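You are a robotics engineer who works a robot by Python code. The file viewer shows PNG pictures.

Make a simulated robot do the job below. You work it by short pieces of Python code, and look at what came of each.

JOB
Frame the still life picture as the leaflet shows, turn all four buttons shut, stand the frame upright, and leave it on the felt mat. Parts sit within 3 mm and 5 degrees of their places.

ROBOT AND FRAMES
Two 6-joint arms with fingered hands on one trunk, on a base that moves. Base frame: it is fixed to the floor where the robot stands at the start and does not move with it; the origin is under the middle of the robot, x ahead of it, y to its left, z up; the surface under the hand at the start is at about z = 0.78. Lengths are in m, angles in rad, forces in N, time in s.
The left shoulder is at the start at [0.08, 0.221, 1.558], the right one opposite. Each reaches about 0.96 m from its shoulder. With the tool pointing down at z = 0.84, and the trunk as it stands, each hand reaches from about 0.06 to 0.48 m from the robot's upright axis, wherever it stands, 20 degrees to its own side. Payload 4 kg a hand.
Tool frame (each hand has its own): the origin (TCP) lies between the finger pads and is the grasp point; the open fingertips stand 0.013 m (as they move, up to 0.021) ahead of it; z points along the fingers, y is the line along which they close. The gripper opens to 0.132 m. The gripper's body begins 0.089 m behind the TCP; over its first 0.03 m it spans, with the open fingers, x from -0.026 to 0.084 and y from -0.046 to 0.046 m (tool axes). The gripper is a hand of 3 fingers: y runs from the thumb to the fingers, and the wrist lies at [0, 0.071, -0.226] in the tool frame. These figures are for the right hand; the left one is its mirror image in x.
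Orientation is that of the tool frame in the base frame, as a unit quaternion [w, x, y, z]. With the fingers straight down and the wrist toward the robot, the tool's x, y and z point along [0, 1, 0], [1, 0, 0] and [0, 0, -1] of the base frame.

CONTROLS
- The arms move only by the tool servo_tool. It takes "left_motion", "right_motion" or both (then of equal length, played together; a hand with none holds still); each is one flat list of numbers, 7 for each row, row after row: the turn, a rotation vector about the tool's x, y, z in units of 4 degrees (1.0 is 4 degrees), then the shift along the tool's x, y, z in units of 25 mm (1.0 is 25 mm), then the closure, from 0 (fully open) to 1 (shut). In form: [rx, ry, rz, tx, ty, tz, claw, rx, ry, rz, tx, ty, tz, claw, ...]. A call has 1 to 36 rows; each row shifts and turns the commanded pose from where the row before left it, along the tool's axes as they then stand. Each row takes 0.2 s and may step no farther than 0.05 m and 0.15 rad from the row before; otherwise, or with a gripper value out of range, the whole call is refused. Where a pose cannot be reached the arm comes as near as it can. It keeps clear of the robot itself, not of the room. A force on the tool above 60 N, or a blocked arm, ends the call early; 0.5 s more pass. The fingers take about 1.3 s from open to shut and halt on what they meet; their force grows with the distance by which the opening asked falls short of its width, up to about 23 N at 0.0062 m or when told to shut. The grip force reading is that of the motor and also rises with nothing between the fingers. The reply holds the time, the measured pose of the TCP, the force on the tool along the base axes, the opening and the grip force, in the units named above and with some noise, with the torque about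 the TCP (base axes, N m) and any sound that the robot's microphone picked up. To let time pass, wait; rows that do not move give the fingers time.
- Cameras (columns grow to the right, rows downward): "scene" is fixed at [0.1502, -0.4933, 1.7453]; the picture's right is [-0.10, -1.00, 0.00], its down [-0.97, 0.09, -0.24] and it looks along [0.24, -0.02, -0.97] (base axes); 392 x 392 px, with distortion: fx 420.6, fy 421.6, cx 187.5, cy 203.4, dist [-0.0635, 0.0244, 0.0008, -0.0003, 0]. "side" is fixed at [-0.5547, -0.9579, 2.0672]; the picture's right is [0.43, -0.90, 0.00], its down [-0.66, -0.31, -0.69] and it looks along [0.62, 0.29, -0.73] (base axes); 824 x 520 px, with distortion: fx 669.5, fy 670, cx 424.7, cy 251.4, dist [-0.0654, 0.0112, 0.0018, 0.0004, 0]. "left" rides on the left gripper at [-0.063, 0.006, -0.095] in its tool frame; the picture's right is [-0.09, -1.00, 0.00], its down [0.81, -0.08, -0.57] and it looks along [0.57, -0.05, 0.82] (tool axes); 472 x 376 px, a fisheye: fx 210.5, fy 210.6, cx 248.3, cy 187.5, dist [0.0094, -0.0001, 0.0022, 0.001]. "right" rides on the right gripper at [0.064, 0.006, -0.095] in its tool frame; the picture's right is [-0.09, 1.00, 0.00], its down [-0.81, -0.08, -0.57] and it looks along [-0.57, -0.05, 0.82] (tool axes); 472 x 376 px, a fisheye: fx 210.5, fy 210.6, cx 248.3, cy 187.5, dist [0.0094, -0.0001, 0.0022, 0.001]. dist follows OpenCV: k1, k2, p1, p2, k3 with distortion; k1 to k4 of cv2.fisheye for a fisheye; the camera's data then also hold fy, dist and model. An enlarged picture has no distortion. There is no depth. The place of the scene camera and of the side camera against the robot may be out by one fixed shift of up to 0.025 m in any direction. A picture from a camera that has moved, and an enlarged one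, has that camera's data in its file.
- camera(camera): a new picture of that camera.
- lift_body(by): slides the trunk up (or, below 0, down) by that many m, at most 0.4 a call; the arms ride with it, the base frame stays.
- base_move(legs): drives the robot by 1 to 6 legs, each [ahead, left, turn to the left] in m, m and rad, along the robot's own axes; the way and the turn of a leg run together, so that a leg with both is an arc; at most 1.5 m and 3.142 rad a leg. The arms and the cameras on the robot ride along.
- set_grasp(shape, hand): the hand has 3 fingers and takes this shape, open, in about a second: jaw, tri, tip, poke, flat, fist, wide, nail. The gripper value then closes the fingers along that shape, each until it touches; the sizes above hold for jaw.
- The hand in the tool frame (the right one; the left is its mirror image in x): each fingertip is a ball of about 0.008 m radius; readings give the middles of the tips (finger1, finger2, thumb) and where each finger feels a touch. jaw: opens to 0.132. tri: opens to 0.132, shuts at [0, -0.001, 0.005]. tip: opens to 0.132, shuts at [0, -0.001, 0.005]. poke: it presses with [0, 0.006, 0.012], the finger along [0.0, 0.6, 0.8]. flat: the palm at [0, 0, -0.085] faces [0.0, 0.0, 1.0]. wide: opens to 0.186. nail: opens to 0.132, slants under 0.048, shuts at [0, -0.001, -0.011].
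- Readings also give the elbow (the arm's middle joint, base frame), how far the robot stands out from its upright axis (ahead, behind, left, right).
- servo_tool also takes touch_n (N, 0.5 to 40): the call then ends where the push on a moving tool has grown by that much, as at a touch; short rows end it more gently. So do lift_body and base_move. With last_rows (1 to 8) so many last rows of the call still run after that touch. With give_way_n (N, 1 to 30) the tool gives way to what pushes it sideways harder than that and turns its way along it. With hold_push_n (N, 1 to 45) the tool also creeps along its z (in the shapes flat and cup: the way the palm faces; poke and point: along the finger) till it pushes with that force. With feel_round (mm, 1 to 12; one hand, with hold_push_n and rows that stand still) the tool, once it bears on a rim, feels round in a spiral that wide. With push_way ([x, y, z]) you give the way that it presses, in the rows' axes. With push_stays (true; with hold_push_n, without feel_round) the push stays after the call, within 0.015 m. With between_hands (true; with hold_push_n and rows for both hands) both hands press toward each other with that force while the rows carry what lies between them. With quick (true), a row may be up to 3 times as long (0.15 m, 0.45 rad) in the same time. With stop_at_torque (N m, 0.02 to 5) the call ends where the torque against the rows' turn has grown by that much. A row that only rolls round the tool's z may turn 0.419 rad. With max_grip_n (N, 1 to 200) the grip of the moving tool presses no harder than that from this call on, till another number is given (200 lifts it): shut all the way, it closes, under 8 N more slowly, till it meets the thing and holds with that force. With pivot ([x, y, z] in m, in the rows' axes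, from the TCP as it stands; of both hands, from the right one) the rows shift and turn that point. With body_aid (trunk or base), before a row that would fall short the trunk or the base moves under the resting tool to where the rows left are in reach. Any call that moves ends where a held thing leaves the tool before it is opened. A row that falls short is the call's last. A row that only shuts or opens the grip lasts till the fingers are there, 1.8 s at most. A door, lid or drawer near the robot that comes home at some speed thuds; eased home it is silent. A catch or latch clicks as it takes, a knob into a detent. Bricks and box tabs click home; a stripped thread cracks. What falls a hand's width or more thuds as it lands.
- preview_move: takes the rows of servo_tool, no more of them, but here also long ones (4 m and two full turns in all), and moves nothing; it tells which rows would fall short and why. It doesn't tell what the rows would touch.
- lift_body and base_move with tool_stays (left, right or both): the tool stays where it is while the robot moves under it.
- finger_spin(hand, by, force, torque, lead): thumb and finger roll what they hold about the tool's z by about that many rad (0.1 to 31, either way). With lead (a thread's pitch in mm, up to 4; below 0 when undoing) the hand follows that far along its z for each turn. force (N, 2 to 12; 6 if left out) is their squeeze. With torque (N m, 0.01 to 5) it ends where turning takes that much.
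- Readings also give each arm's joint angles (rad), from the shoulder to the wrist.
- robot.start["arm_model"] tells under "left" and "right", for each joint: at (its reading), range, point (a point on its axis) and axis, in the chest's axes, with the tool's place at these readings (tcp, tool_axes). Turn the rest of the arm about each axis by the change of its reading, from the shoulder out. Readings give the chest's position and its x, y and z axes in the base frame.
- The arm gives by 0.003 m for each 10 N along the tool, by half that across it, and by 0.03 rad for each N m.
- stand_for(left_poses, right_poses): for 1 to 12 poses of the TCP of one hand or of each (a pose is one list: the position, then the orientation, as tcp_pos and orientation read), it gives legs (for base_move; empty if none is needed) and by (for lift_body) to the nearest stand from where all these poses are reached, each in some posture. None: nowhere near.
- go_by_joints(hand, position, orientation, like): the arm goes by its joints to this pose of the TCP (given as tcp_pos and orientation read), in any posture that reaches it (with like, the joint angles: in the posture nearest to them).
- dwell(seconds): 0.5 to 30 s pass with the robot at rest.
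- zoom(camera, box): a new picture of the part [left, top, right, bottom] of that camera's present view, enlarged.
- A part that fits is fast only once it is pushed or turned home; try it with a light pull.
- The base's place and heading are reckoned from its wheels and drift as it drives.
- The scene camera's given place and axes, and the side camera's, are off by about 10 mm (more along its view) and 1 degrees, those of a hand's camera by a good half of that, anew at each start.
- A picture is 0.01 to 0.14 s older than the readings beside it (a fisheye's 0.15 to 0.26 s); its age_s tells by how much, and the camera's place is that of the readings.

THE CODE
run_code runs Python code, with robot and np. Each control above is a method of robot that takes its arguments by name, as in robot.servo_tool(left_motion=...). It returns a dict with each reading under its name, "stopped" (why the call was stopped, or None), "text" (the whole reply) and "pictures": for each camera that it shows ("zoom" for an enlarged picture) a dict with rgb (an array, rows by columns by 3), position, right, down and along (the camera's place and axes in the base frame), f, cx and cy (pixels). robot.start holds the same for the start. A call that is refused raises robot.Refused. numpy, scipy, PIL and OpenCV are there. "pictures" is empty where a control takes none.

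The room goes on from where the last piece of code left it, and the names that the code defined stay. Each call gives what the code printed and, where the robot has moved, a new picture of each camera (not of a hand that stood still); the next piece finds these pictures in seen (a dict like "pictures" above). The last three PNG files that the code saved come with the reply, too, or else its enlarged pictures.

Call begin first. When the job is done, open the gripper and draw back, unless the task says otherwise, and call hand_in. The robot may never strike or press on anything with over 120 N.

Request:
begin()

```text
The code runs in /workdir/runs/start0.
clock: 0.0
left_tcp_pos: [0.5624, -0.0778, 0.9831]
left_orientation: [-0.001, 0.707, 0.707, 0.0]
left_contact_force: [0.1, 0.2, 0.0]
left_ft_torque: [0.01, 0.04, 0.01]
left_finger_gap: 0.1318
left_grasp_force: 0.0
left_shape: jaw
left_fingertips: [[-0.0119, 0.074, 0.005], [0.012, 0.0737, 0.005], [-0.0004, -0.0756, 0.0049]]
left_joint angles: [-0.496, 0.833, 0.0, 0.487, 0.332, -1.934, 0.517]
left_elbow: [0.3456, 0.0777, 1.3341]
right_tcp_pos: [0.6012, -0.2213, 0.942]
right_orientation: [0.0, 0.707, 0.707, -0.001]
right_contact_force: [-0.5, -0.7, -1.1]
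right_ft_torque: [-0.02, -0.01, 0.01]
right_finger_gap: 0.1322
right_grasp_force: 0.0
right_shape: jaw
right_fingertips: [[0.0122, 0.074, 0.0049], [-0.0119, 0.0734, 0.0048], [-0.0002, -0.0752, 0.0042]]
right_joint angles: [0.0, 0.677, 0.0, 0.651, 0.0, -2.023, 0.0]
right_elbow: [0.3448, -0.2216, 1.2889]
trunk travel left (down, up): [-0.811, 0.029]
robot x, y, heading: [-0.0014, -0.0019, 0.002]
stands out: [0.726, 0.29, 0.317, 0.294]
chest position: [0.0043, -0.0012, 1.5589]
chest axes: [[1.0, 0.0, -0.0035], [0.0, 1.0, 0.0009], [0.0035, -0.0009, 1.0]]
at 0 s; pictures: scene, right, left, side
```

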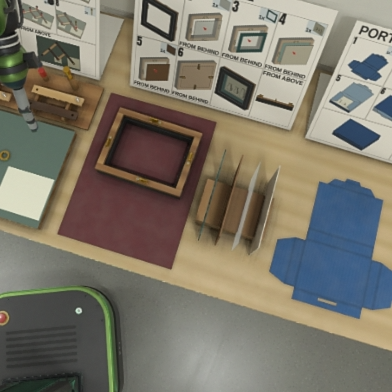

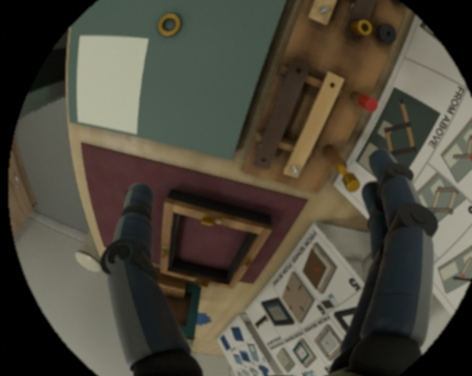

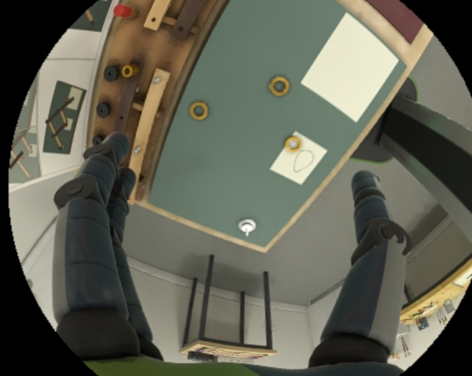

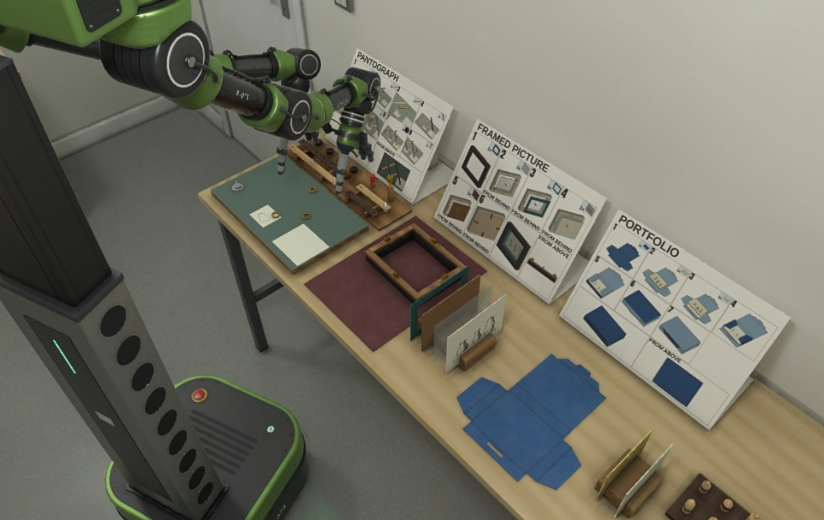

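```python
from PIL import Image
import time
def save(p,name,scale=1):
    im=Image.fromarray(p['rgb'].astype(np.uint8))
    if scale!=1: im=im.resize((int(im.width*scale),int(im.height*scale)),Image.LANCZOS)
    im.save(name)
r=robot.zoom(camera='side',box=[425,110,615,310]); save(r['pictures']['zoom'],'a.png'); print(r['text'])
r=robot.zoom(camera='scene',box=[120,0,340,135]); save(r['pictures']['zoom'],'b.png')
r=robot.zoom(camera='side',box=[350,210,520,380]); save(r['pictures']['zoom'],'c.png')
print({k:v for k,v in r['pictures']['zoom'].items() if k!='rgb'}, r['pictures']['zoom']['rgb'].shape)
print(robot.start.keys()); print(robot.start['arm_model'])
```

```text
2.57 times; it has an f, cx and cy of its own
{'position': array([-0.5547, -0.9579,  2.0672]), 'right': array([ 0.4285, -0.9035,  0.    ]), 'down': array([-0.6553, -0.3108, -0.6885]), 'along': array([ 0.6221,  0.295 , -0.7253]), 'f': 2034.3, 'cx': 380.5, 'cy': 126.0, 'age_s': 0.091} (517, 824, 3)
dict_keys(['stopped', 'text', 'clock', 'left_tcp_pos', 'left_orientation', 'left_contact_force', 'left_ft_torque', 'left_finger_gap', 'left_grasp_force', 'left_shape', 'left_fingertips', 'left_joint angles', 'left_elbow', 'right_tcp_pos', 'right_orientation', 'right_contact_force', 'right_ft_torque', 'right_finger_gap', 'right_grasp_force', 'right_shape', 'right_fingertips', 'right_joint angles', 'right_elbow', 'trunk travel left (down, up)', 'robot x, y, heading', 'stands out', 'chest position', 'chest axes', 'pictures', 'arm_model'])
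{'left': {'at': [-0.49637, 0.83322, 0.0, 0.48607, 0.33231, -1.93382, 0.51592], 'range': [[-1.8675, 1.8675], [-1.15192, 2.16421], [0.0, 0.0], [0.03491, 2.56563], [-2.86234, 2.86234], [-2.00713, 2.00713], [-3.00197, 3.00197]], 'point': [[0.0741, 0.2223, 0.1038], [0.0745, 0.2222, 0.0002], [0.148, 0.1825, -0.0752], [0.3418, 0.0777, -0.2228], [0.4269, 0.0316, -0.2865], [0.6252, -0.0757, -0.3436], [0.5805, -0.0757, -0.3975]], 'axis': [[-0.0035, 0.0009, 1.0], [-0.4763, -0.8793, -0.0009], [0.0, 0.0, 0.0], [-0.4763, -0.8793, -0.0009], [-0.8525, 0.4615, 0.2455], [-0.3799, -0.8696, 0.3154], [0.6383, 0.0004, 0.7698]], 'slides': [False, False, False, False, False, False, False], 'tcp': [0.5558, -0.0758, -0.5696], 'tool_axes': [[0.0002, 1.0, -0.0006], [1.0, -0.0002, 0.0058], [0.0058, -0.0006, -1.0]]}, 'right': {'at': [0.0, 0.67701, 0.0, 0.65031, 0.0, -2.02319, 0.0], 'range': [[-1.8675, 1.8675], [-1.15192, 2.16421], [0.0, 0.0], [0.03491, 2.56563], [-2.86234, 2.86234], [-2.00713, 2.00713], [-3.00197, 3.00197]], 'point': [[0.0741, -0.2194, 0.1042], [0.0745, -0.2195, 0.0006], [0.1453, -0.2195, -0.0868], [0.34, -0.2197, -0.267], [0.4372, -0.2197, -0.3298], [0.6632, -0.2198, -0.3851], [0.6185, -0.2198, -0.439]], 'axis': [[0.0035, -0.0009, -1.0], [0.0, -1.0, 0.0009], [0.0, 0.0, 0.0], [0.0, -1.0, 0.0009], [0.9714, -0.0002, -0.2376], [0.0, -1.0, 0.0009], [-0.6383, -0.0008, -0.7698]], 'slides': [False, False, False, False, False, False, False], 'tcp': [0.5938, -0.22, -0.6111], 'tool_axes': [[0.0, 1.0, -0.001], [1.0, 0.0, 0.0058], [0.0058, -0.001, -1.0]]}}
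at 0 s; pictures: a.png, b.png, c.png
```

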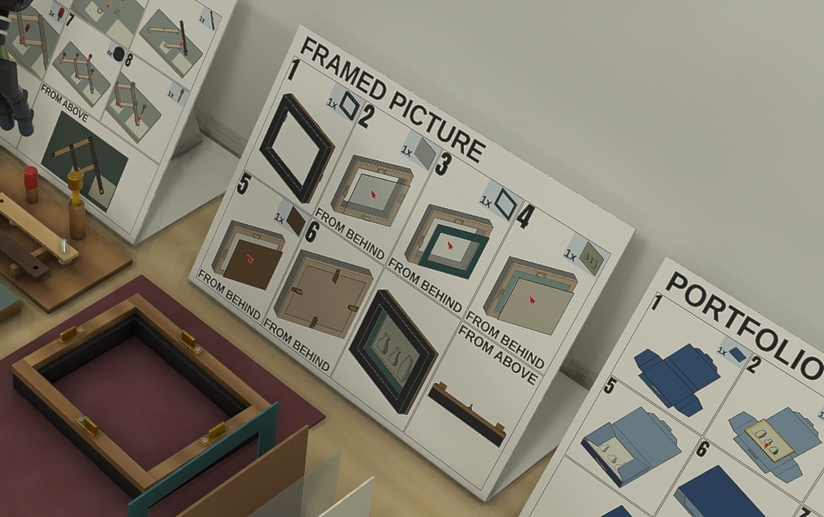

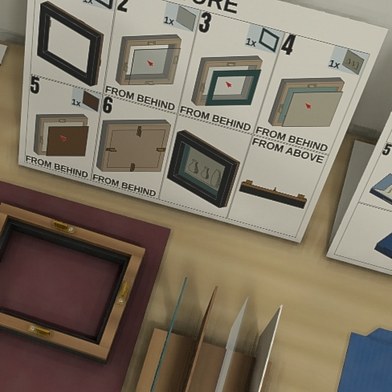

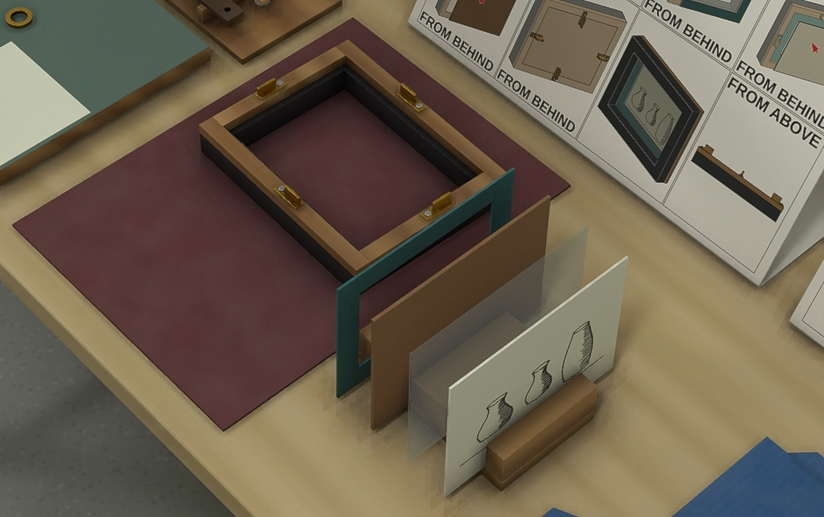

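```python
r=robot.zoom(camera='side',box=[465,120,605,240]); save(r['pictures']['zoom'],'a.png',1.5); print(r['text'])
r=robot.zoom(camera='side',box=[430,175,545,280]); save(r['pictures']['zoom'],'b.png',1.5)
r=robot.zoom(camera='side',box=[485,205,595,305]); save(r['pictures']['zoom'],'c.png',1.5)
```

```text
4.27 times; it has an f, cx and cy of its own
at 0 s; pictures: a.png, b.png, c.png
```

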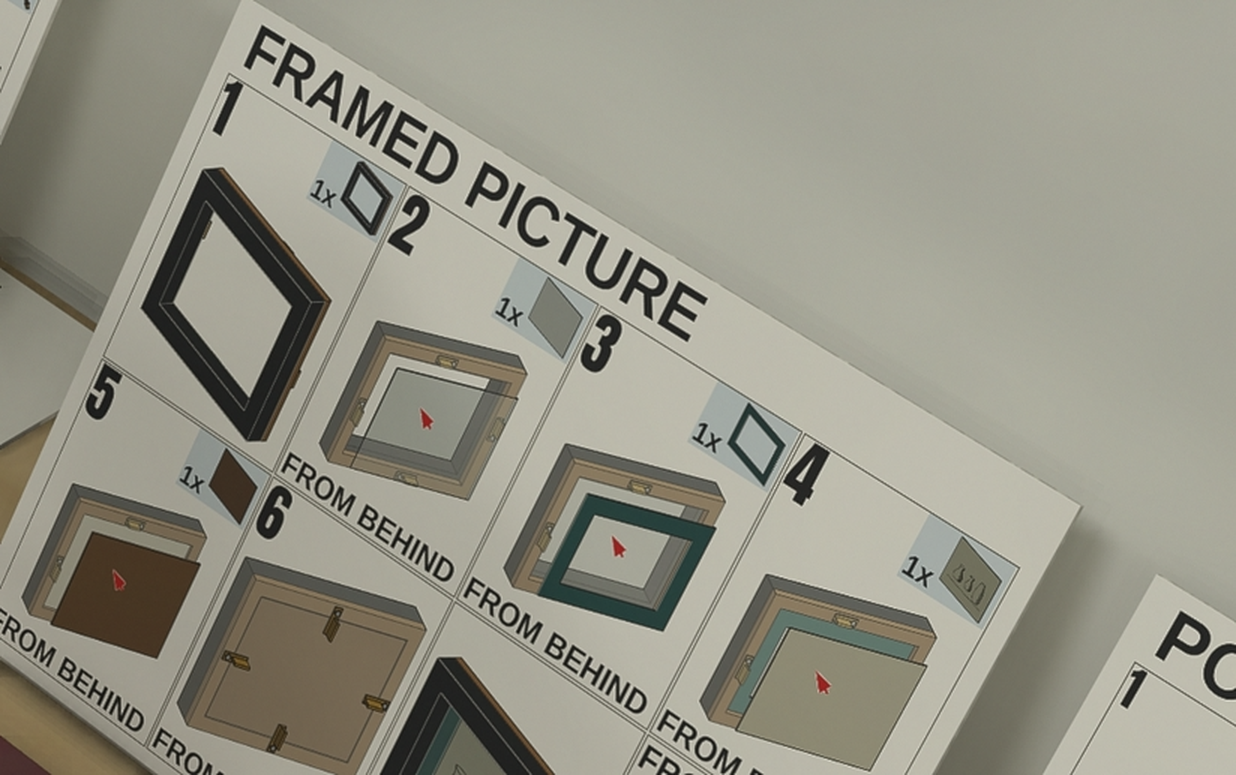

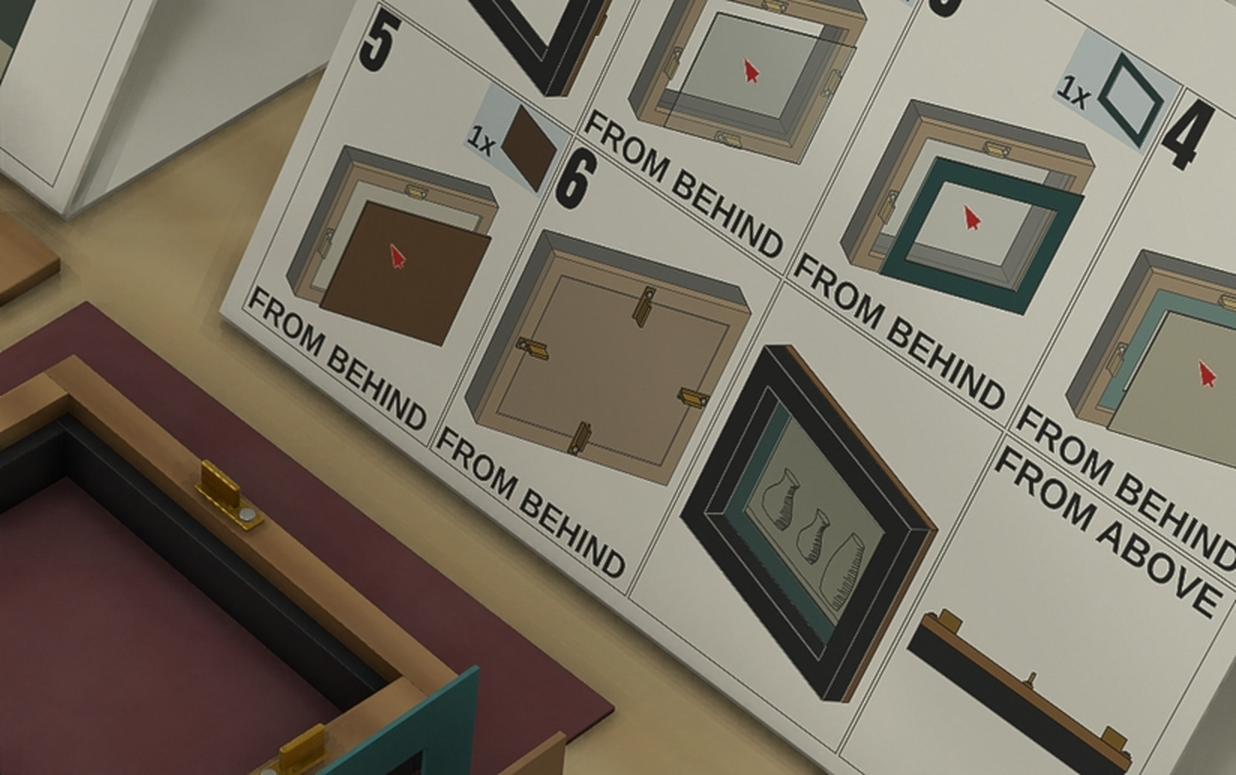

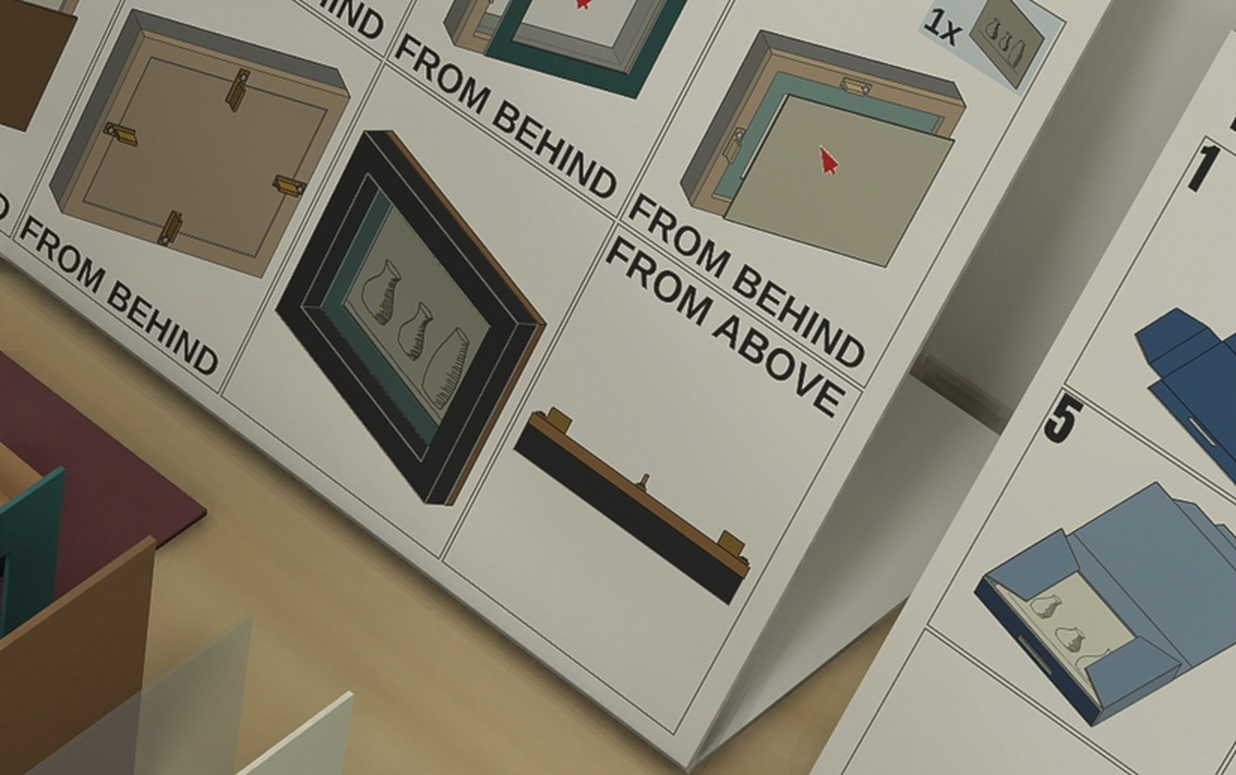

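```python
r=robot.zoom(camera='scene',box=[88,95,208,205]); save(r['pictures']['zoom'],'a.png',2.5); print(r['text']); Zf=r['pictures']['zoom']
r=robot.zoom(camera='scene',box=[180,140,300,260]); save(r['pictures']['zoom'],'b.png',2.5); Zr=r['pictures']['zoom']
r=robot.zoom(camera='scene',box=[190,40,310,135]); save(r['pictures']['zoom'],'c.png',2.5)
```

```text
3.24 times; it has an f, cx and cy of its own
at 0 s; pictures: a.png, b.png, c.png
```

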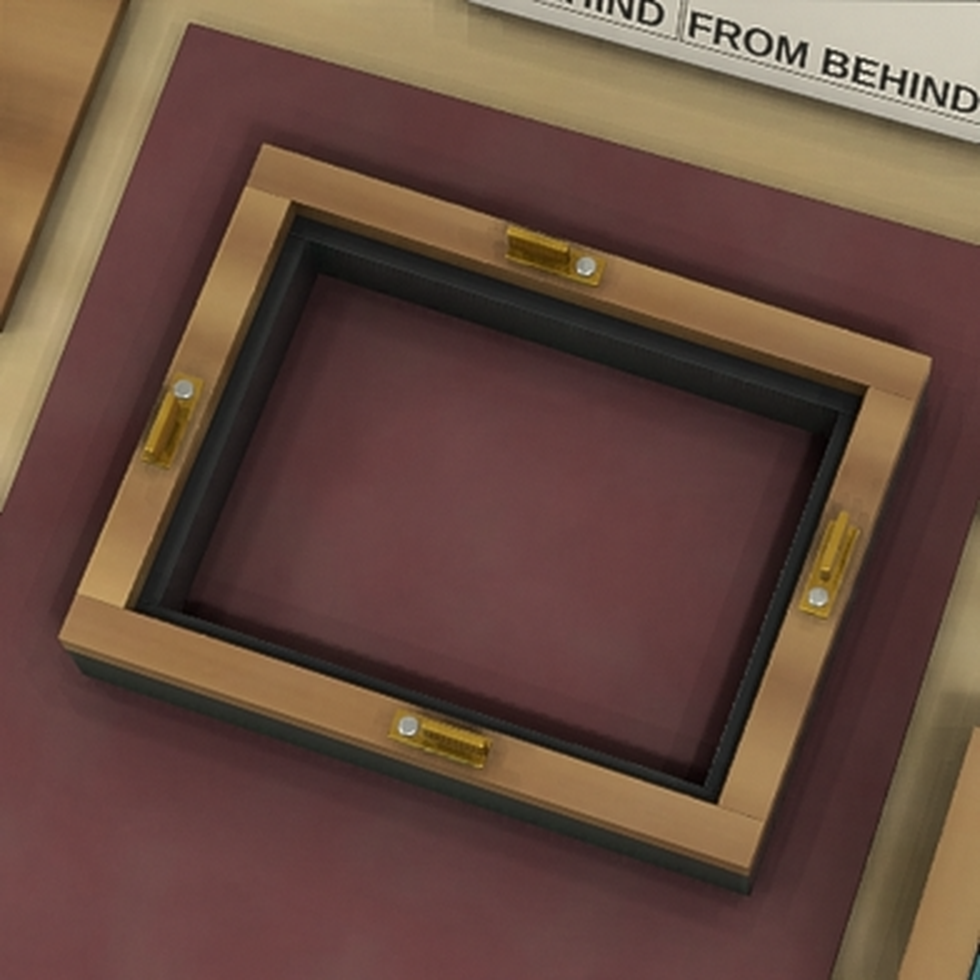

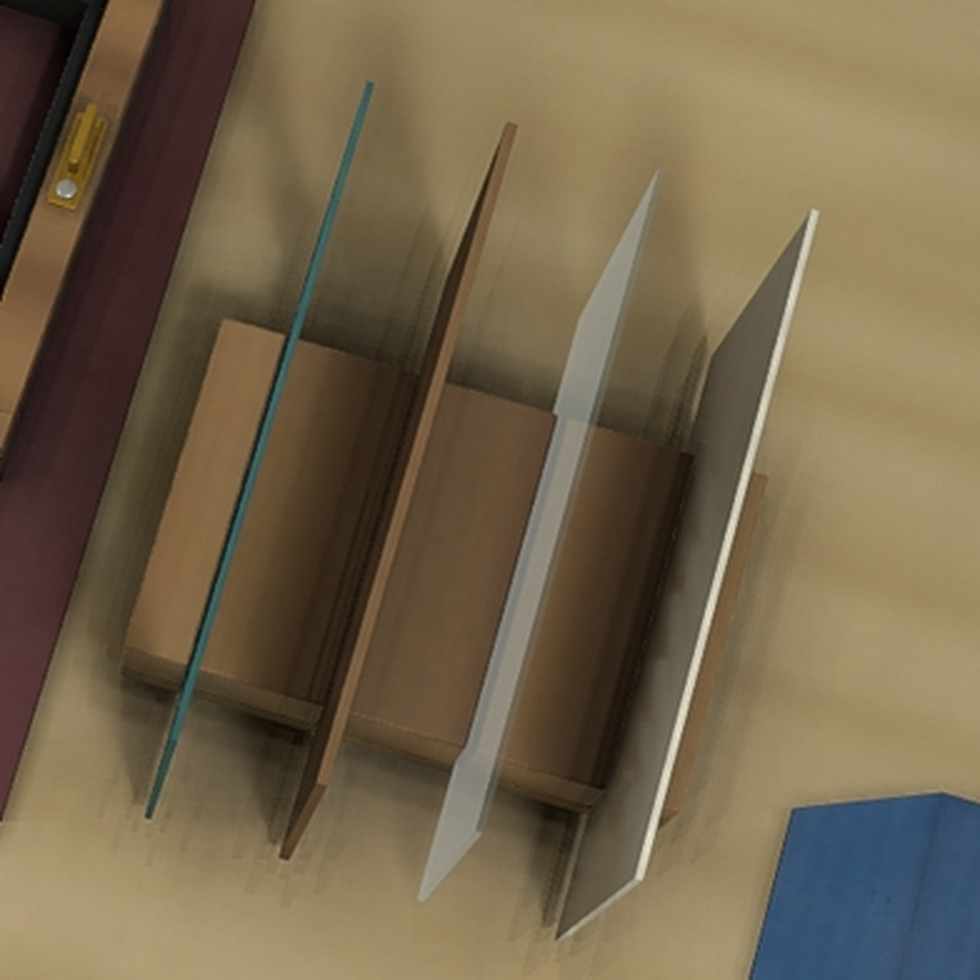

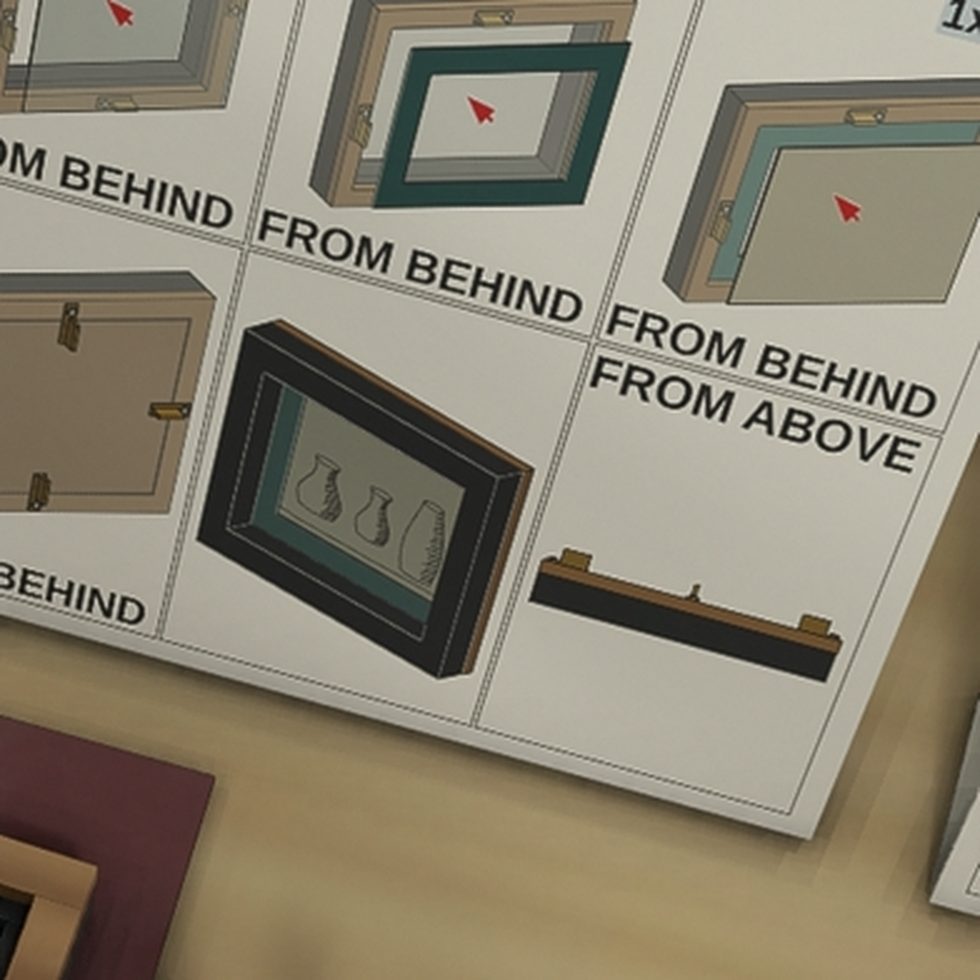

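```python
import cv2
from scipy.spatial.transform import Rotation as Rot
np.set_printoptions(precision=4,suppress=True,linewidth=160)
def ray(p,u,v,s=1):
    u=(u+0.5)/s-0.5; v=(v+0.5)/s-0.5
    d=p['right']*(u-p['cx'])/p['f']+p['down']*(v-p['cy'])/p['f']+p['along']
    return np.array(p['position']),d/np.linalg.norm(d)
def onz(p,u,v,z,s=1):
    o,d=ray(p,u,v,s); return o+d*(z-o[2])/d[2]
def tri(*rays):
    A=np.zeros((3,3));b=np.zeros(3)
    for o,d in rays:
        M=np.eye(3)-np.outer(d,d);A+=M;b+=M@o
    x=np.linalg.solve(A,b)
    return x,[round(float(np.linalg.norm(np.cross(x-o,d))),4) for o,d in rays]
def proj(p,X,s=1):
    d=np.array(X)-p['position']; z=d@p['along']
    return np.array([(p['cx']+p['f']*(d@p['right'])/z+.5)*s-.5,(p['cy']+p['f']*(d@p['down'])/z+.5)*s-.5])
Zs=robot.zoom(camera='side',box=[350,210,520,380])['pictures']['zoom']
pairs={'fr far-left':((262,144),(347,41)),'fr near-left':((59,640),(200,124)),'fr near-right':((752,872),(358,274)),
'in far-left':((292,203),(346,57)),'in near-left':((127,607),(228,128)),'in near-right':((718,804),(360,250)),
'mat far-left':((189,23),(353,18)),
'scr top':((586,266),(419,105)),'scr near':((408,726),(282,188)),'scr right':((818,597),(427,214))}
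for k,(a,b) in pairs.items(): print(k,*tri(ray(Zf,*a,2.5),ray(Zs,*b)))
pairs={'teal far top':((370,83),(514,169)),'teal near top':((171,742),(338,288)),'teal near bot':((149,818),(338,397)),
'br far top':((512,124),(549,196)),'br near top':((324,784),(373,319)),'br near bot':((285,858),(373,430)),
'gl far top':((660,169),(586,228)),'gl near top':((480,834),(410,353)),'gl near bot':((422,901),(410,463)),
'pic far top':((815,210),(627,257)),'pic near top':((639,879),(449,387)),'pic near bot':((558,939),(445,497))}
for k,(a,b) in pairs.items(): print(k,*tri(ray(Zr,*a,2.5),ray(Zs,*b)))
print({k:v for k,v in robot.start['pictures']['right'].items() if k!='rgb'})
```

```text
fr far-left [ 0.6519 -0.3621  0.7681] [0.0101, 0.0101]
fr near-left [ 0.4959 -0.293   0.7715] [0.0082, 0.0082]
fr near-right [ 0.4023 -0.4932  0.7737] [0.009, 0.009]
in far-left [ 0.6308 -0.3708  0.7695] [0.0094, 0.0094]
in near-left [ 0.5072 -0.3134  0.7649] [0.0074, 0.0074]
in near-right [ 0.4226 -0.4852  0.7784] [0.009, 0.009]
mat far-left [ 0.7164 -0.3364  0.7317] [0.01, 0.01]
scr top [ 0.5951 -0.4603  0.7805] [0.0098, 0.0098]
scr near [ 0.4558 -0.3958  0.7781] [0.009, 0.009]
scr right [ 0.4817 -0.5201  0.781 ] [0.0101, 0.0101]
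teal far top [ 0.4642 -0.5999  0.8929] [0.0096, 0.0096]
teal near top [ 0.2946 -0.5292  0.8942] [0.0083, 0.0083]
teal near bot [ 0.297  -0.5267  0.7536] [0.0092, 0.0092]
br far top [ 0.4484 -0.6356  0.8946] [0.0096, 0.0096]
br near top [ 0.2795 -0.5658  0.8952] [0.009, 0.009]
br near bot [ 0.2814 -0.5649  0.7525] [0.0094, 0.0094]
gl far top [ 0.4326 -0.6729  0.8925] [0.01, 0.01]
gl near top [ 0.263  -0.6032  0.8956] [0.009, 0.009]
gl near bot [ 0.2653 -0.6036  0.7532] [0.0088, 0.0088]
pic far top [ 0.4168 -0.7114  0.8949] [0.0096, 0.0096]
pic near top [ 0.2476 -0.6409  0.8961] [0.0093, 0.0093]
pic near bot [ 0.2499 -0.641   0.7526] [0.0097, 0.0097]
{'position': array([ 0.6062, -0.1587,  1.0357]), 'right': array([ 0.9957, -0.0923,  0.0001]), 'down': array([-0.0755, -0.8151,  0.5744]), 'along': array([-0.0529, -0.5719, -0.8186]), 'f': 210.5, 'cx': 248.3, 'cy': 187.5, 'fy': 210.6, 'dist': array([ 0.0094, -0.0001,  0.0022,  0.001 ]), 'model': 'fisheye', 'age_s': 0.173}
at 0 s; pictures: 011_zoom.png
```

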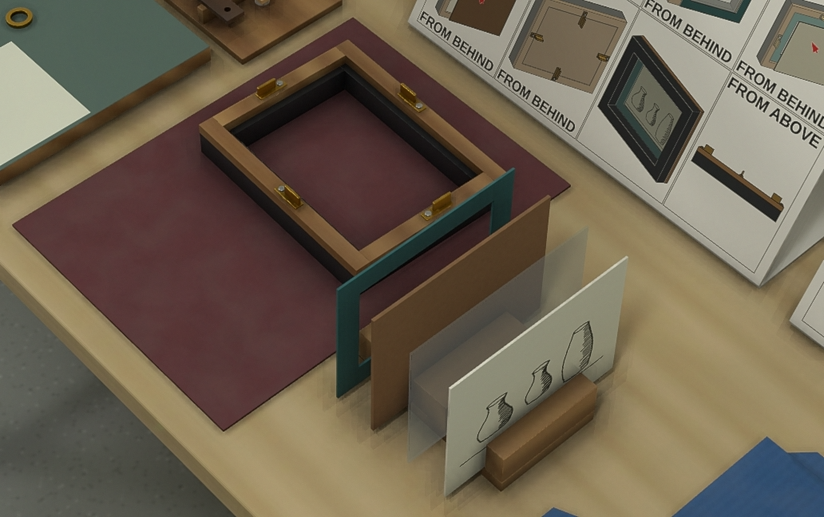

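```python
from scipy.optimize import least_squares
AM=robot.start['arm_model']
def q2R(q): return Rot.from_quat([q[1],q[2],q[3],q[0]]).as_matrix()
def R2q(R):
    x,y,z,w=Rot.from_matrix(R).as_quat(); return [float(w),float(x),float(y),float(z)]
def rv(v): return Rot.from_rotvec(v).as_matrix()
IDX=[0,1,3,4,5,6]
def fk(h,q,pts=False):
    m=AM[h]; R=np.eye(3); t=np.zeros(3); P=[]
    for i in IDX:
        a=np.array(m['axis'][i]);a=a/np.linalg.norm(a);p=np.array(m['point'][i])
        P.append(R@p+t)
        Ri=rv(a*(q[i]-m['at'][i])); t=R@(p-Ri@p)+t; R=R@Ri
    R0=np.array(m['tool_axes']).T
    out=(R@np.array(m['tcp'])+t, R@R0)
    return out+(P,) if pts else out
def ik(h,p,R,q0):
    m=AM[h]; lo=np.array([m['range'][i][0] for i in IDX]);hi=np.array([m['range'][i][1] for i in IDX])
    def f(x):
        q=np.zeros(7);q[IDX]=x; a,b=fk(h,q)
        return np.r_[a-p,0.3*Rot.from_matrix(b@R.T).as_rotvec()]
    s=least_squares(f,np.clip(np.array(q0)[IDX],lo+1e-3,hi-1e-3),bounds=(lo,hi),max_nfev=60)
    q=np.zeros(7);q[IDX]=s.x
    return q,np.linalg.norm(s.fun)
print(fk('right',robot.start['right_joint angles']))
ex,ey,ez=np.eye(3)
def Rzy(z,y):
    z=np.array(z,float);z/=np.linalg.norm(z);y=np.array(y,float);y-=z*(y@z);y/=np.linalg.norm(y)
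    return np.column_stack([np.cross(y,z),y,z])
def Rp(th): th=np.radians(th); return Rzy([np.cos(th),0,-np.sin(th)],[np.sin(th),0,np.cos(th)])
# in table frame (origin frame centre), robot facing u
for (bu,bv,hz) in [(-0.62,0.0,1.45),(-0.62,-0.05,1.35),(-0.65,0.0,1.3),(-0.7,0.05,1.3),(-0.62,0.1,1.3),(-0.6,0.0,1.2)]:
    C=np.array([bu,bv,hz]); print(C)
    q=robot.start['right_joint angles']
    for nm,p,R in [('down',[-0.08,-0.2,1.05],Rp(90)),('y45',[-0.08,-0.2,1.05],rv(ez*.8)@Rp(90)),('pickhi',[-0.08,-0.31,0.96],Rzy(-ez,ey)),('pick',[-0.08,-0.31,0.88],Rzy(-ez,ey)),('pickT',[-0.08,-0.18,0.88],Rzy(-ez,ey)),('down',[0.05,0,0.95],Rp(90)),('60',[0,0,0.89],Rp(60)),('30',[-0.04,0,0.84],Rp(30)),('12',[-0.055,-0.03,0.81],Rp(12))]:
        q,e=ik('right',np.array(p)-C,R,q); print('  ',nm,q.round(2),round(e,4))
```

```text
(array([ 0.5941, -0.22  , -0.6109]), array([[ 0.    ,  1.    ,  0.0067],
       [ 1.    ,  0.    , -0.001 ],
       [-0.001 ,  0.0067, -1.    ]]))
[-0.62  0.    1.45]
   down [-0.04  1.18  0.    0.03  0.03 -2.01  0.04] 0.1396
   y45 [-0.12  1.21  0.    0.03 -0.45 -2.01 -0.74] 0.1363
   pickhi [ 0.03  1.07  0.    0.03 -0.73 -1.48 -1.4 ] 0.1464
   pick [ 0.02  0.95  0.    0.03 -0.76 -1.33 -1.28] 0.1137
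   pickT [-0.25  0.96  0.    0.03 -0.69 -1.48 -1.09] 0.1042
   down [-0.32  1.09  0.    0.21  0.22 -1.92  0.33] 0.0255
   60 [-0.42  0.44  0.    1.21  0.08 -1.82  0.43] 0.0
   30 [-0.57  0.09  0.    1.4  -0.2  -1.2   0.61] 0.0
   12 [-0.59 -0.02  0.    1.25 -0.54 -0.73  0.9 ] 0.0
[-0.62 -0.05  1.35]
   down [-0.15  1.3   0.    0.03  0.11 -2.01  0.2 ] 0.1913
   y45 [-0.18  1.33  0.    0.03 -0.43 -2.01 -0.78] 0.1753
   pickhi [-0.07  1.23  0.    0.03 -0.71 -1.72 -1.46] 0.1763
   pick [-0.08  1.1   0.    0.03 -0.71 -1.58 -1.35] 0.1526
   pickT [-0.34  1.11  0.    0.03 -0.66 -1.71 -1.14] 0.1334
   down [-0.38  1.27  0.    0.12  0.27 -2.01  0.42] 0.0152
   60 [-0.5   1.19  0.    0.03  0.08 -1.56  0.52] 0.0905
   30 [-0.75  0.94  0.    0.03 -0.46 -0.96  1.15] 0.149
   12 [-0.81  0.68  0.    0.03 -1.33 -0.71  2.  ] 0.1347
[-0.65  0.    1.3 ]
   down [-0.04  1.38  0.    0.03  0.03 -2.01  0.06] 0.1984
   y45 [-0.08  1.43  0.    0.03 -0.5  -2.01 -0.94] 0.1682
   pickhi [ 0.04  1.33  0.    0.03 -0.71 -1.7  -1.6 ] 0.1647
   pick [ 0.03  1.2   0.    0.03 -0.72 -1.58 -1.49] 0.147
   pickT [-0.22  1.2   0.    0.03 -0.68 -1.72 -1.29] 0.1377
   down [-0.31  1.37  0.    0.03  0.22 -2.01  0.35] 0.0226
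   60 [-0.4   1.27  0.    0.03  0.07 -1.67  0.42] 0.099
   30 [-0.62  1.04  0.    0.03 -0.38 -1.08  0.96] 0.178
   12 [-0.68  0.72  0.    0.03 -1.38 -0.7   1.95] 0.173
[-0.7   0.05  1.3 ]
   down [ 0.06  1.41  0.    0.03 -0.04 -2.01 -0.08] 0.1566
   y45 [-0.    1.46  0.    0.03 -0.54 -2.01 -0.99] 0.1179
   pickhi [ 0.12  1.35  0.    0.03 -0.7  -1.59 -1.65] 0.1232
   pick [ 0.12  1.23  0.    0.03 -0.72 -1.47 -1.55] 0.1071
   pickT [-0.12  1.22  0.    0.03 -0.7  -1.61 -1.37] 0.1074
   down [-0.22  1.38  0.    0.05  0.16 -2.01  0.25] 0.045
   60 [-0.29  1.28  0.    0.03  0.05 -1.64  0.3 ] 0.0758
   30 [-0.45  1.06  0.    0.03 -0.29 -1.03  0.71] 0.1645
   12 [-0.48  0.74  0.    0.03 -1.47 -0.51  1.87] 0.1643
[-0.62  0.1   1.3 ]
   down [ 0.17  1.37  0.    0.03 -0.14 -2.01 -0.26] 0.2161
   y45 [ 0.11  1.43  0.    0.03 -0.59 -2.01 -1.14] 0.1806
   pickhi [ 0.25  1.33  0.    0.03 -0.7  -1.6  -1.77] 0.1767
   pick [ 0.24  1.2   0.    0.03 -0.71 -1.47 -1.66] 0.1591
   pickT [-0.03  1.18  0.    0.03 -0.71 -1.64 -1.45] 0.1691
   down [-0.18  1.34  0.    0.03  0.13 -2.01  0.21] 0.0511
   60 [-0.24  1.26  0.    0.03  0.04 -1.76  0.26] 0.1449
   30 [-0.48  1.    0.    0.03 -0.38 -1.09  0.86] 0.2355
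   12 [-0.46  0.55  0.    0.03 -2.06 -0.63  2.47] 0.2143
[-0.6  0.   1.2]
   down [-0.05  1.49  0.    0.03  0.05 -2.01  0.09] 0.2894
   y45 [-0.04  1.56  0.    0.03 -0.56 -2.01 -1.13] 0.2457
   pickhi [ 0.05  1.49  0.    0.03 -0.72 -1.9  -1.75] 0.2153
   pick [ 0.04  1.34  0.    0.03 -0.72 -1.78 -1.64] 0.2066
   pickT [-0.24  1.33  0.    0.03 -0.7  -1.94 -1.42] 0.1968
   down [-0.35  1.46  0.    0.03  0.26 -2.01  0.45] 0.0919
   60 [-0.44  1.42  0.    0.03  0.09 -1.92  0.49] 0.1503
   30 [-0.69  1.22  0.    0.03 -0.33 -1.44  1.  ] 0.2418
   12 [-0.83  0.84  0.    0.03 -1.18 -1.04  1.9 ] 0.2523
at 0 s; pictures: none, as the robot has not moved
```

```python
def margin(h,q):
    m=AM[h]; return min(min(q[i]-m['range'][i][0],m['range'][i][1]-q[i]) for i in IDX)
def ikm(h,p,R,q0,n=4):
    best=ik(h,p,R,q0)
    if best[1]<1e-4: return best
    rng=np.random.default_rng(0)
    for k in range(n):
        q1=np.array(q0,float); q1[1]=rng.uniform(-.2,.6); q1[3]=rng.uniform(.6,1.6)
        r=ik(h,p,R,q1)
        if r[1]<best[1]-1e-5: best=r
        if best[1]<1e-4: break
    return best
for (bu,bv,hz) in [(-0.62,0.0,1.58),(-0.55,0.0,1.58),(-0.58,0.08,1.58),(-0.58,-0.08,1.58),(-0.62,0.0,1.52)]:
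    C=np.array([bu,bv,hz]); print(C)
    q=np.array([0,0.3,0,1.2,-0.7,-1.5,-1.2])
    for nm,p,R in [('pickhi',[-0.08,-0.27,0.96],Rzy(-ez,ey)),('pick',[-0.08,-0.31,0.88],Rzy(-ez,ey)),('pickT',[-0.08,-0.18,0.88],Rzy(-ez,ey)),('pickTh',[-0.08,-0.18,1.0],Rzy(-ez,ey)),('y45',[-0.08,-0.1,1.0],rv(ez*.8)@Rp(75)),('60',[-0.05,0,0.98],Rp(60)),('60',[0,0,0.89],Rp(60)),('30',[-0.04,0,0.84],Rp(30)),('12',[-0.055,-0.03,0.81],Rp(12)),('0',[-0.055,-0.03,0.81],Rp(0)),('dn',[0.05,0,0.81],Rp(90)),('dn',[0.05,0,0.93],Rp(90))]:
        q,e=ikm('right',np.array(p)-C,R,q); print('  ',nm,q.round(2),round(e,4))
```

```text
[-0.62  0.    1.58]
   pickhi [-0.04  0.23  0.    1.33 -0.7  -1.6  -1.54] 0.0
   pick [ 0.04  0.29  0.    1.   -0.72 -1.34 -1.43] 0.0
   pickT [-0.23  0.34  0.    0.94 -0.68 -1.49 -1.21] 0.0
   pickTh [-0.23  0.26  0.    1.41 -0.7  -1.8  -1.46] 0.0
   y45 [-0.26  0.28  0.    1.38 -0.24 -2.01 -0.61] 0.0134
   60 [-0.46  0.31  0.    1.29  0.08 -1.76  0.47] 0.0
   60 [-0.42  0.59  0.    0.57  0.08 -1.32  0.4 ] 0.0
   30 [-0.57  0.29  0.    0.71 -0.28 -0.72  0.76] 0.0
   12 [-0.58  0.38  0.    0.21 -1.47 -0.33  1.95] 0.0156
   0 [-0.6   0.34  0.    0.21 -1.93 -0.43  2.4 ] 0.0435
   dn [-0.32  0.77  0.    0.21  0.21 -1.42  0.24] 0.138
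   dn [-0.32  0.91  0.    0.21  0.21 -1.64  0.28] 0.0796
[-0.55  0.    1.58]
   pickhi [-0.05  0.04  0.    1.58 -0.7  -1.64 -1.56] 0.0
   pick [ 0.05  0.08  0.    1.29 -0.71 -1.39 -1.48] 0.0
   pickT [-0.27  0.12  0.    1.24 -0.67 -1.58 -1.23] 0.0
   pickTh [-0.27  0.07  0.    1.65 -0.7  -1.87 -1.46] 0.0
   y45 [-0.29  0.07  0.    1.63 -0.23 -2.01 -0.58] 0.0295
   60 [-0.53  0.14  0.    1.53  0.09 -1.82  0.55] 0.0
   60 [-0.48  0.32  0.    1.02  0.08 -1.49  0.47] 0.0
   30 [-0.68  0.08  0.    0.99 -0.29 -0.82  0.85] 0.0
   12 [-0.73  0.18  0.    0.48 -1.27 -0.44  1.86] 0.0
   0 [-0.76  0.27  0.    0.21 -1.89 -0.55  2.5 ] 0.0249
   dn [-0.36  0.73  0.    0.21  0.23 -1.44  0.27] 0.0958
   dn [-0.35  0.87  0.    0.21  0.23 -1.68  0.31] 0.0348
[-0.58  0.08  1.58]
   pickhi [ 0.14  0.13  0.    1.47 -0.69 -1.5  -1.7 ] 0.0
   pick [ 0.23  0.2   0.    1.14 -0.72 -1.25 -1.6 ] 0.0
   pickT [-0.07  0.17  0.    1.18 -0.7  -1.45 -1.37] 0.0
   pickTh [-0.07  0.12  0.    1.6  -0.71 -1.73 -1.61] 0.0
   y45 [-0.1   0.12  0.    1.59 -0.3  -2.01 -0.8 ] 0.0148
   60 [-0.33  0.12  0.    1.55  0.06 -1.84  0.35] 0.0
   60 [-0.3   0.31  0.    1.03  0.05 -1.51  0.29] 0.0
   30 [-0.43  0.03  0.    1.05 -0.2  -0.78  0.55] 0.0
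   12 [-0.43  0.1   0.    0.6  -1.25 -0.27  1.59] 0.0
   0 [-0.45  0.24  0.    0.21 -2.34 -0.46  2.7 ] 0.0187
   dn [-0.11  0.79  0.    0.03 -2.86  1.33  3.  ] 0.1314
   dn [-0.1   0.93  0.    0.03 -2.86  1.57  3.  ] 0.1029
[-0.58 -0.08  1.58]
   pickhi [-0.23  0.15  0.    1.44 -0.69 -1.74 -1.41] 0.0
   pick [-0.14  0.18  0.    1.17 -0.69 -1.49 -1.32] 0.0
   pickT [-0.42  0.3   0.    1.   -0.63 -1.62 -1.08] 0.0
   pickTh [-0.42  0.23  0.    1.46 -0.67 -1.93 -1.31] 0.0
   y45 [-0.44  0.25  0.    1.41 -0.16 -2.01 -0.41] 0.0258
   60 [-0.64  0.33  0.    1.26  0.11 -1.74  0.65] 0.0
   60 [-0.59  0.62  0.    0.53  0.1  -1.29  0.55] 0.0
   30 [-0.78  0.38  0.    0.56 -0.37 -0.72  1.03] 0.0
   12 [-0.82  0.41  0.    0.21 -1.26 -0.45  1.93] 0.0245
   0 [-0.85  0.37  0.    0.21 -1.62 -0.53  2.27] 0.0522
   dn [-0.45  0.77  0.    0.21  0.29 -1.39  0.34] 0.1335
   dn [-0.45  0.9   0.    0.21  0.29 -1.61  0.39] 0.0747
[-0.62  0.    1.52]
   pickhi [-0.04  0.23  0.    1.51 -0.71 -1.73 -1.65] 0.0
   pick [ 0.04  0.24  0.    1.26 -0.7  -1.49 -1.56] 0.0
   pickT [-0.23  0.28  0.    1.21 -0.68 -1.66 -1.34] 0.0
   pickTh [-0.23  0.27  0.    1.57 -0.73 -1.93 -1.57] 0.0
   y45 [-0.24  0.25  0.    1.51 -0.25 -2.01 -0.66] 0.0553
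   60 [-0.46  0.31  0.    1.47  0.09 -1.94  0.48] 0.0
   60 [-0.42  0.48  0.    0.95  0.07 -1.59  0.42] 0.0
   30 [-0.57  0.15  0.    1.1  -0.22 -0.97  0.67] 0.0
   12 [-0.59  0.12  0.    0.84 -0.77 -0.51  1.19] 0.0
   0 [-0.63  0.28  0.    0.4  -1.75 -0.47  2.21] 0.0
   dn [-0.32  0.84  0.    0.21  0.21 -1.52  0.26] 0.1071
   dn [-0.32  0.98  0.    0.21  0.21 -1.75  0.3 ] 0.0554
at 0 s; pictures: none, as the robot has not moved
```

```python
S=dict(robot.start)
GR={'left':0.0,'right':0.0}
def upd(r):
    global S
    for k,v in r.items():
        if k!='pictures': S[k]=v
    return r
def pose(h): return np.array(S[h+'_tcp_pos'],float),q2R(S[h+'_orientation'])
def brief(h):
    p,R=pose(h)
    print(h,'t',S['clock'],'p',p,'z',R[:,2],'y',R[:,1],'F',S[h+'_contact_force'],'T',S[h+'_ft_torque'],'gap',S[h+'_finger_gap'],'gf',S[h+'_grasp_force'],'q',np.round(S[h+'_joint angles'],2),'stop',S['stopped'])
def rows_from(p,R,wps,g0,step=0.025,astep=0.09):
    # wps: list of (p,R,g)
    out=[]
    for (p1,R1,g) in wps:
        p1=np.array(p1,float)
        w=Rot.from_matrix(R.T@R1).as_rotvec()
        n=max(1,int(np.ceil(max(np.linalg.norm(p1-p)/step,np.linalg.norm(w)/astep)-1e-9)))
        dp=(p1-p)/n
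        for i in range(n):
            gg=g0 if g is None else g0+(g-g0)*(i+1)/n
            out.append(list(w/n/np.radians(4))+list(R.T@dp/0.025)+[gg])
            R=R@rv(w/n)
        p=p1;R=R1
        if g is not None: g0=g
    return out,g0
def flat(rows): return [float(x) for r in rows for x in r]
def play(h,rows,**kw):
    r=None
    for i in range(0,len(rows),36):
        r=upd(robot.servo_tool(**{h+'_motion':flat(rows[i:i+36])},**kw))
        GR[h]=rows[i:i+36][-1][6]
        if r['stopped']: print('STOPPED',r['stopped']); break
    return r
def path(h,wps,step=0.025,astep=0.09,**kw):
    p,R=pose(h)
    rows,g=rows_from(p,R,wps,GR[h],step,astep)
    return play(h,rows,**kw)
def move(h,p=None,R=None,g=None,**kw):
    p0,R0=pose(h)
    return path(h,[(p0 if p is None else p,R0 if R is None else R,g)],**kw)
def prev(h,wps,step=0.04,astep=0.14):
    p,R=pose(h)
    rows,g=rows_from(p,R,wps,GR[h],step,astep)
    r=robot.preview_move(**{h+'_motion':flat(rows[:36])}); print(len(rows),r['text'])
prev('right',[([0.56,-0.24,1.03],Rp(70),None),([0.45,-0.26,1.08],Rp(50),None)])
prev('left',[([0.52,-0.02,1.05],Rp(70),None),([0.43,0.18,1.08],Rp(50),None)])
```

```text
7 right hand would fall short: row 1, 2, 3, 4, 5, 6, 7 (row 1: joint 5 at its end (1 is at the shoulder); short by 0.034 m and 0.122 rad; another posture of the arm reaches the last pose; with body_aid the robot looks for a place from which the rows are in reach)
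right fingertips at the last pose, as now bent (base frame): [[0.507, -0.248, 1.125], [0.507, -0.272, 1.125], [0.392, -0.26, 1.03]]
9 left hand would fall short: row 1, 2, 3, 4, 5, 6, 7, 8, 9 (row 1: joint 5 at its end (1 is at the shoulder); short by 0.024 m and 0.07 rad; another posture of the arm reaches the last pose; with body_aid the robot looks for a place from which the rows are in reach)
left fingertips at the last pose, as now bent (base frame): [[0.488, 0.17, 1.126], [0.488, 0.194, 1.126], [0.373, 0.182, 1.031]]
at 0 s; pictures: scene, side
```

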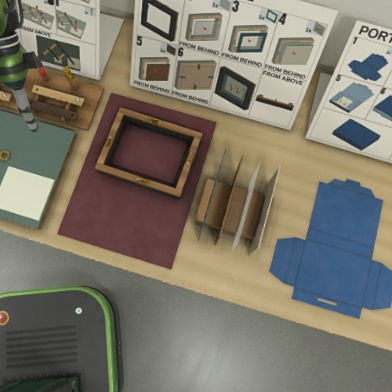

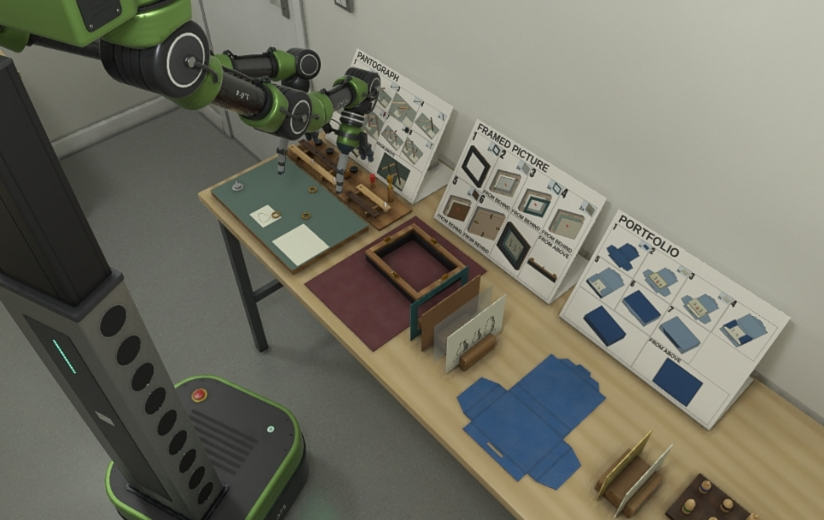

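```python
def chest(): return np.array(S['chest position'],float),np.array(S['chest axes'],float).T
def check(h,wps,q=None,start=None,dz=0,verbose=True):
    C,A=chest(); C=C+dz*ez
    p,R=pose(h) if start is None else start
    q=np.array(S[h+'_joint angles'] if q is None else q,float)
    ok=True
    for (p1,R1,g) in wps:
        p1=np.array(p1,float); w=Rot.from_matrix(R.T@R1).as_rotvec()
        n=max(1,int(np.ceil(max(np.linalg.norm(p1-p)/0.04,np.linalg.norm(w)/0.15))))
        em=0;mm=9;jm=0
        for i in range(1,n+1):
            qo=q
            q,e=ik(h,A.T@(p+(p1-p)*i/n-C),A.T@R@rv(w*i/n),q); em=max(em,e);mm=min(mm,margin(h,q));jm=max(jm,np.abs(q-qo).max())
        if verbose: print('  chk',h,p1.round(3),q.round(2),'err',round(em,4),'margin',round(mm,2),'jump',round(jm,2))
        ok&=em<1e-3
        p,R=p1,R1
    return ok,q
wr=[([0.58,-0.225,0.96],Rp(65),None),([0.45,-0.26,1.08],Rp(35),None)]
wl=[([0.54,-0.06,1.0],Rp(65),None),([0.43,0.18,1.08],Rp(35),None)]
a,_=check('right',wr);b,_=check('left',wl)
if a and b:
    path('left',wl);brief('left')
    r=path('right',wr);brief('right');print(r['text'])
```

```text
chk right [ 0.58  -0.225  0.96 ] [ 0.01  0.24  0.    1.41 -0.   -1.92 -0.01] err 0.0063 margin 0.0 jump 0.29
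  chk right [ 0.45 -0.26  1.08] [ 0.17 -0.39  0.    2.27  0.04 -1.63 -0.16] err 0.0 margin 0.1 jump 0.23
  chk left [ 0.54 -0.06  1.  ] [-0.58  0.37  0.    1.35  0.15 -1.93  0.62] err 0.0 margin 0.01 jump 0.4
  chk left [0.43 0.18 1.08] [-0.2  -0.45  0.    2.31 -0.05 -1.61  0.19] err 0.0 margin 0.05 jump 0.21
at 0 s; pictures: none, as the robot has not moved
```

```python
wr=[([0.575,-0.225,0.95],Rp(65),None),([0.47,-0.26,1.06],Rp(35),None)]
wl=[([0.54,-0.06,0.995],Rp(65),None),([0.46,0.18,1.06],Rp(35),None)]
path('left',wl);brief('left')
r=path('right',wr);brief('right');print(r['text'])
```

```text
left t 4.7 p [0.4594 0.1814 1.0623] z [ 0.8189 -0.0019 -0.5739] y [ 0.5739 -0.0006  0.8189] F [0.0, 0.6, -0.8] T [-0.02, 0.01, 0.01] gap 0.1318 gf 0.1 q [-0.17 -0.38  0.    2.22 -0.04 -1.58  0.16] stop None
right t 5.2 p [ 0.6    -0.2216  0.942 ] z [ 0.0057 -0.     -1.    ] y [ 1.     -0.0014  0.0057] F [-0.1, -0.6, -0.4] T [0.0, -0.01, -0.01] gap 0.1322 gf 0.1 q [ 0.    0.68  0.    0.64  0.   -2.01  0.  ] stop None
clock: 5.2
left_tcp_pos: [0.4592, 0.1814, 1.0623]
left_orientation: [0.327, 0.628, 0.627, 0.326]
left_contact_force: [0.6, -0.4, -0.3]
left_ft_torque: [0.0, -0.01, 0.0]
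left_finger_gap: 0.1318
left_grasp_force: 0.1
left_shape: jaw
left_fingertips: [[-0.0119, 0.074, 0.005], [0.012, 0.0737, 0.005], [-0.0004, -0.0756, 0.0049]]
left_joint angles: [-0.166, -0.382, 0.0, 2.22, -0.042, -1.576, 0.159]
left_elbow: [-0.0241, 0.236, 1.1974]
right_tcp_pos: [0.6, -0.2216, 0.942]
right_orientation: [0.002, 0.708, 0.707, 0.002]
right_contact_force: [-0.1, -0.6, -0.4]
right_ft_torque: [0.0, -0.01, -0.01]
right_finger_gap: 0.1322
right_grasp_force: 0.1
right_shape: jaw
right_fingertips: [[0.0122, 0.074, 0.0049], [-0.0119, 0.0734, 0.0048], [-0.0002, -0.0752, 0.0042]]
right_joint angles: [0.0, 0.681, 0.0, 0.641, 0.0, -2.012, 0.0]
right_elbow: [0.3473, -0.2209, 1.2925]
right hand out of reach, approached as far as the arm can: row 1 (row 1: joint 5 at its end (1 is at the shoulder); short by 0.005 m and 0.07 rad)
right joints allow a turn about the tool's z of: [2.967, -2.967]
trunk travel left (down, up): [-0.811, 0.029]
robot x, y, heading: [-0.0014, -0.0019, 0.002]
stands out: [0.724, 0.29, 0.303, 0.293]
chest position: [0.0029, 0.0001, 1.5578]
chest axes: [[1.0, 0.0, -0.0021], [0.0, 1.0, 0.0001], [0.0021, -0.0001, 1.0]]
at 5 s; pictures: scene, left, side
```

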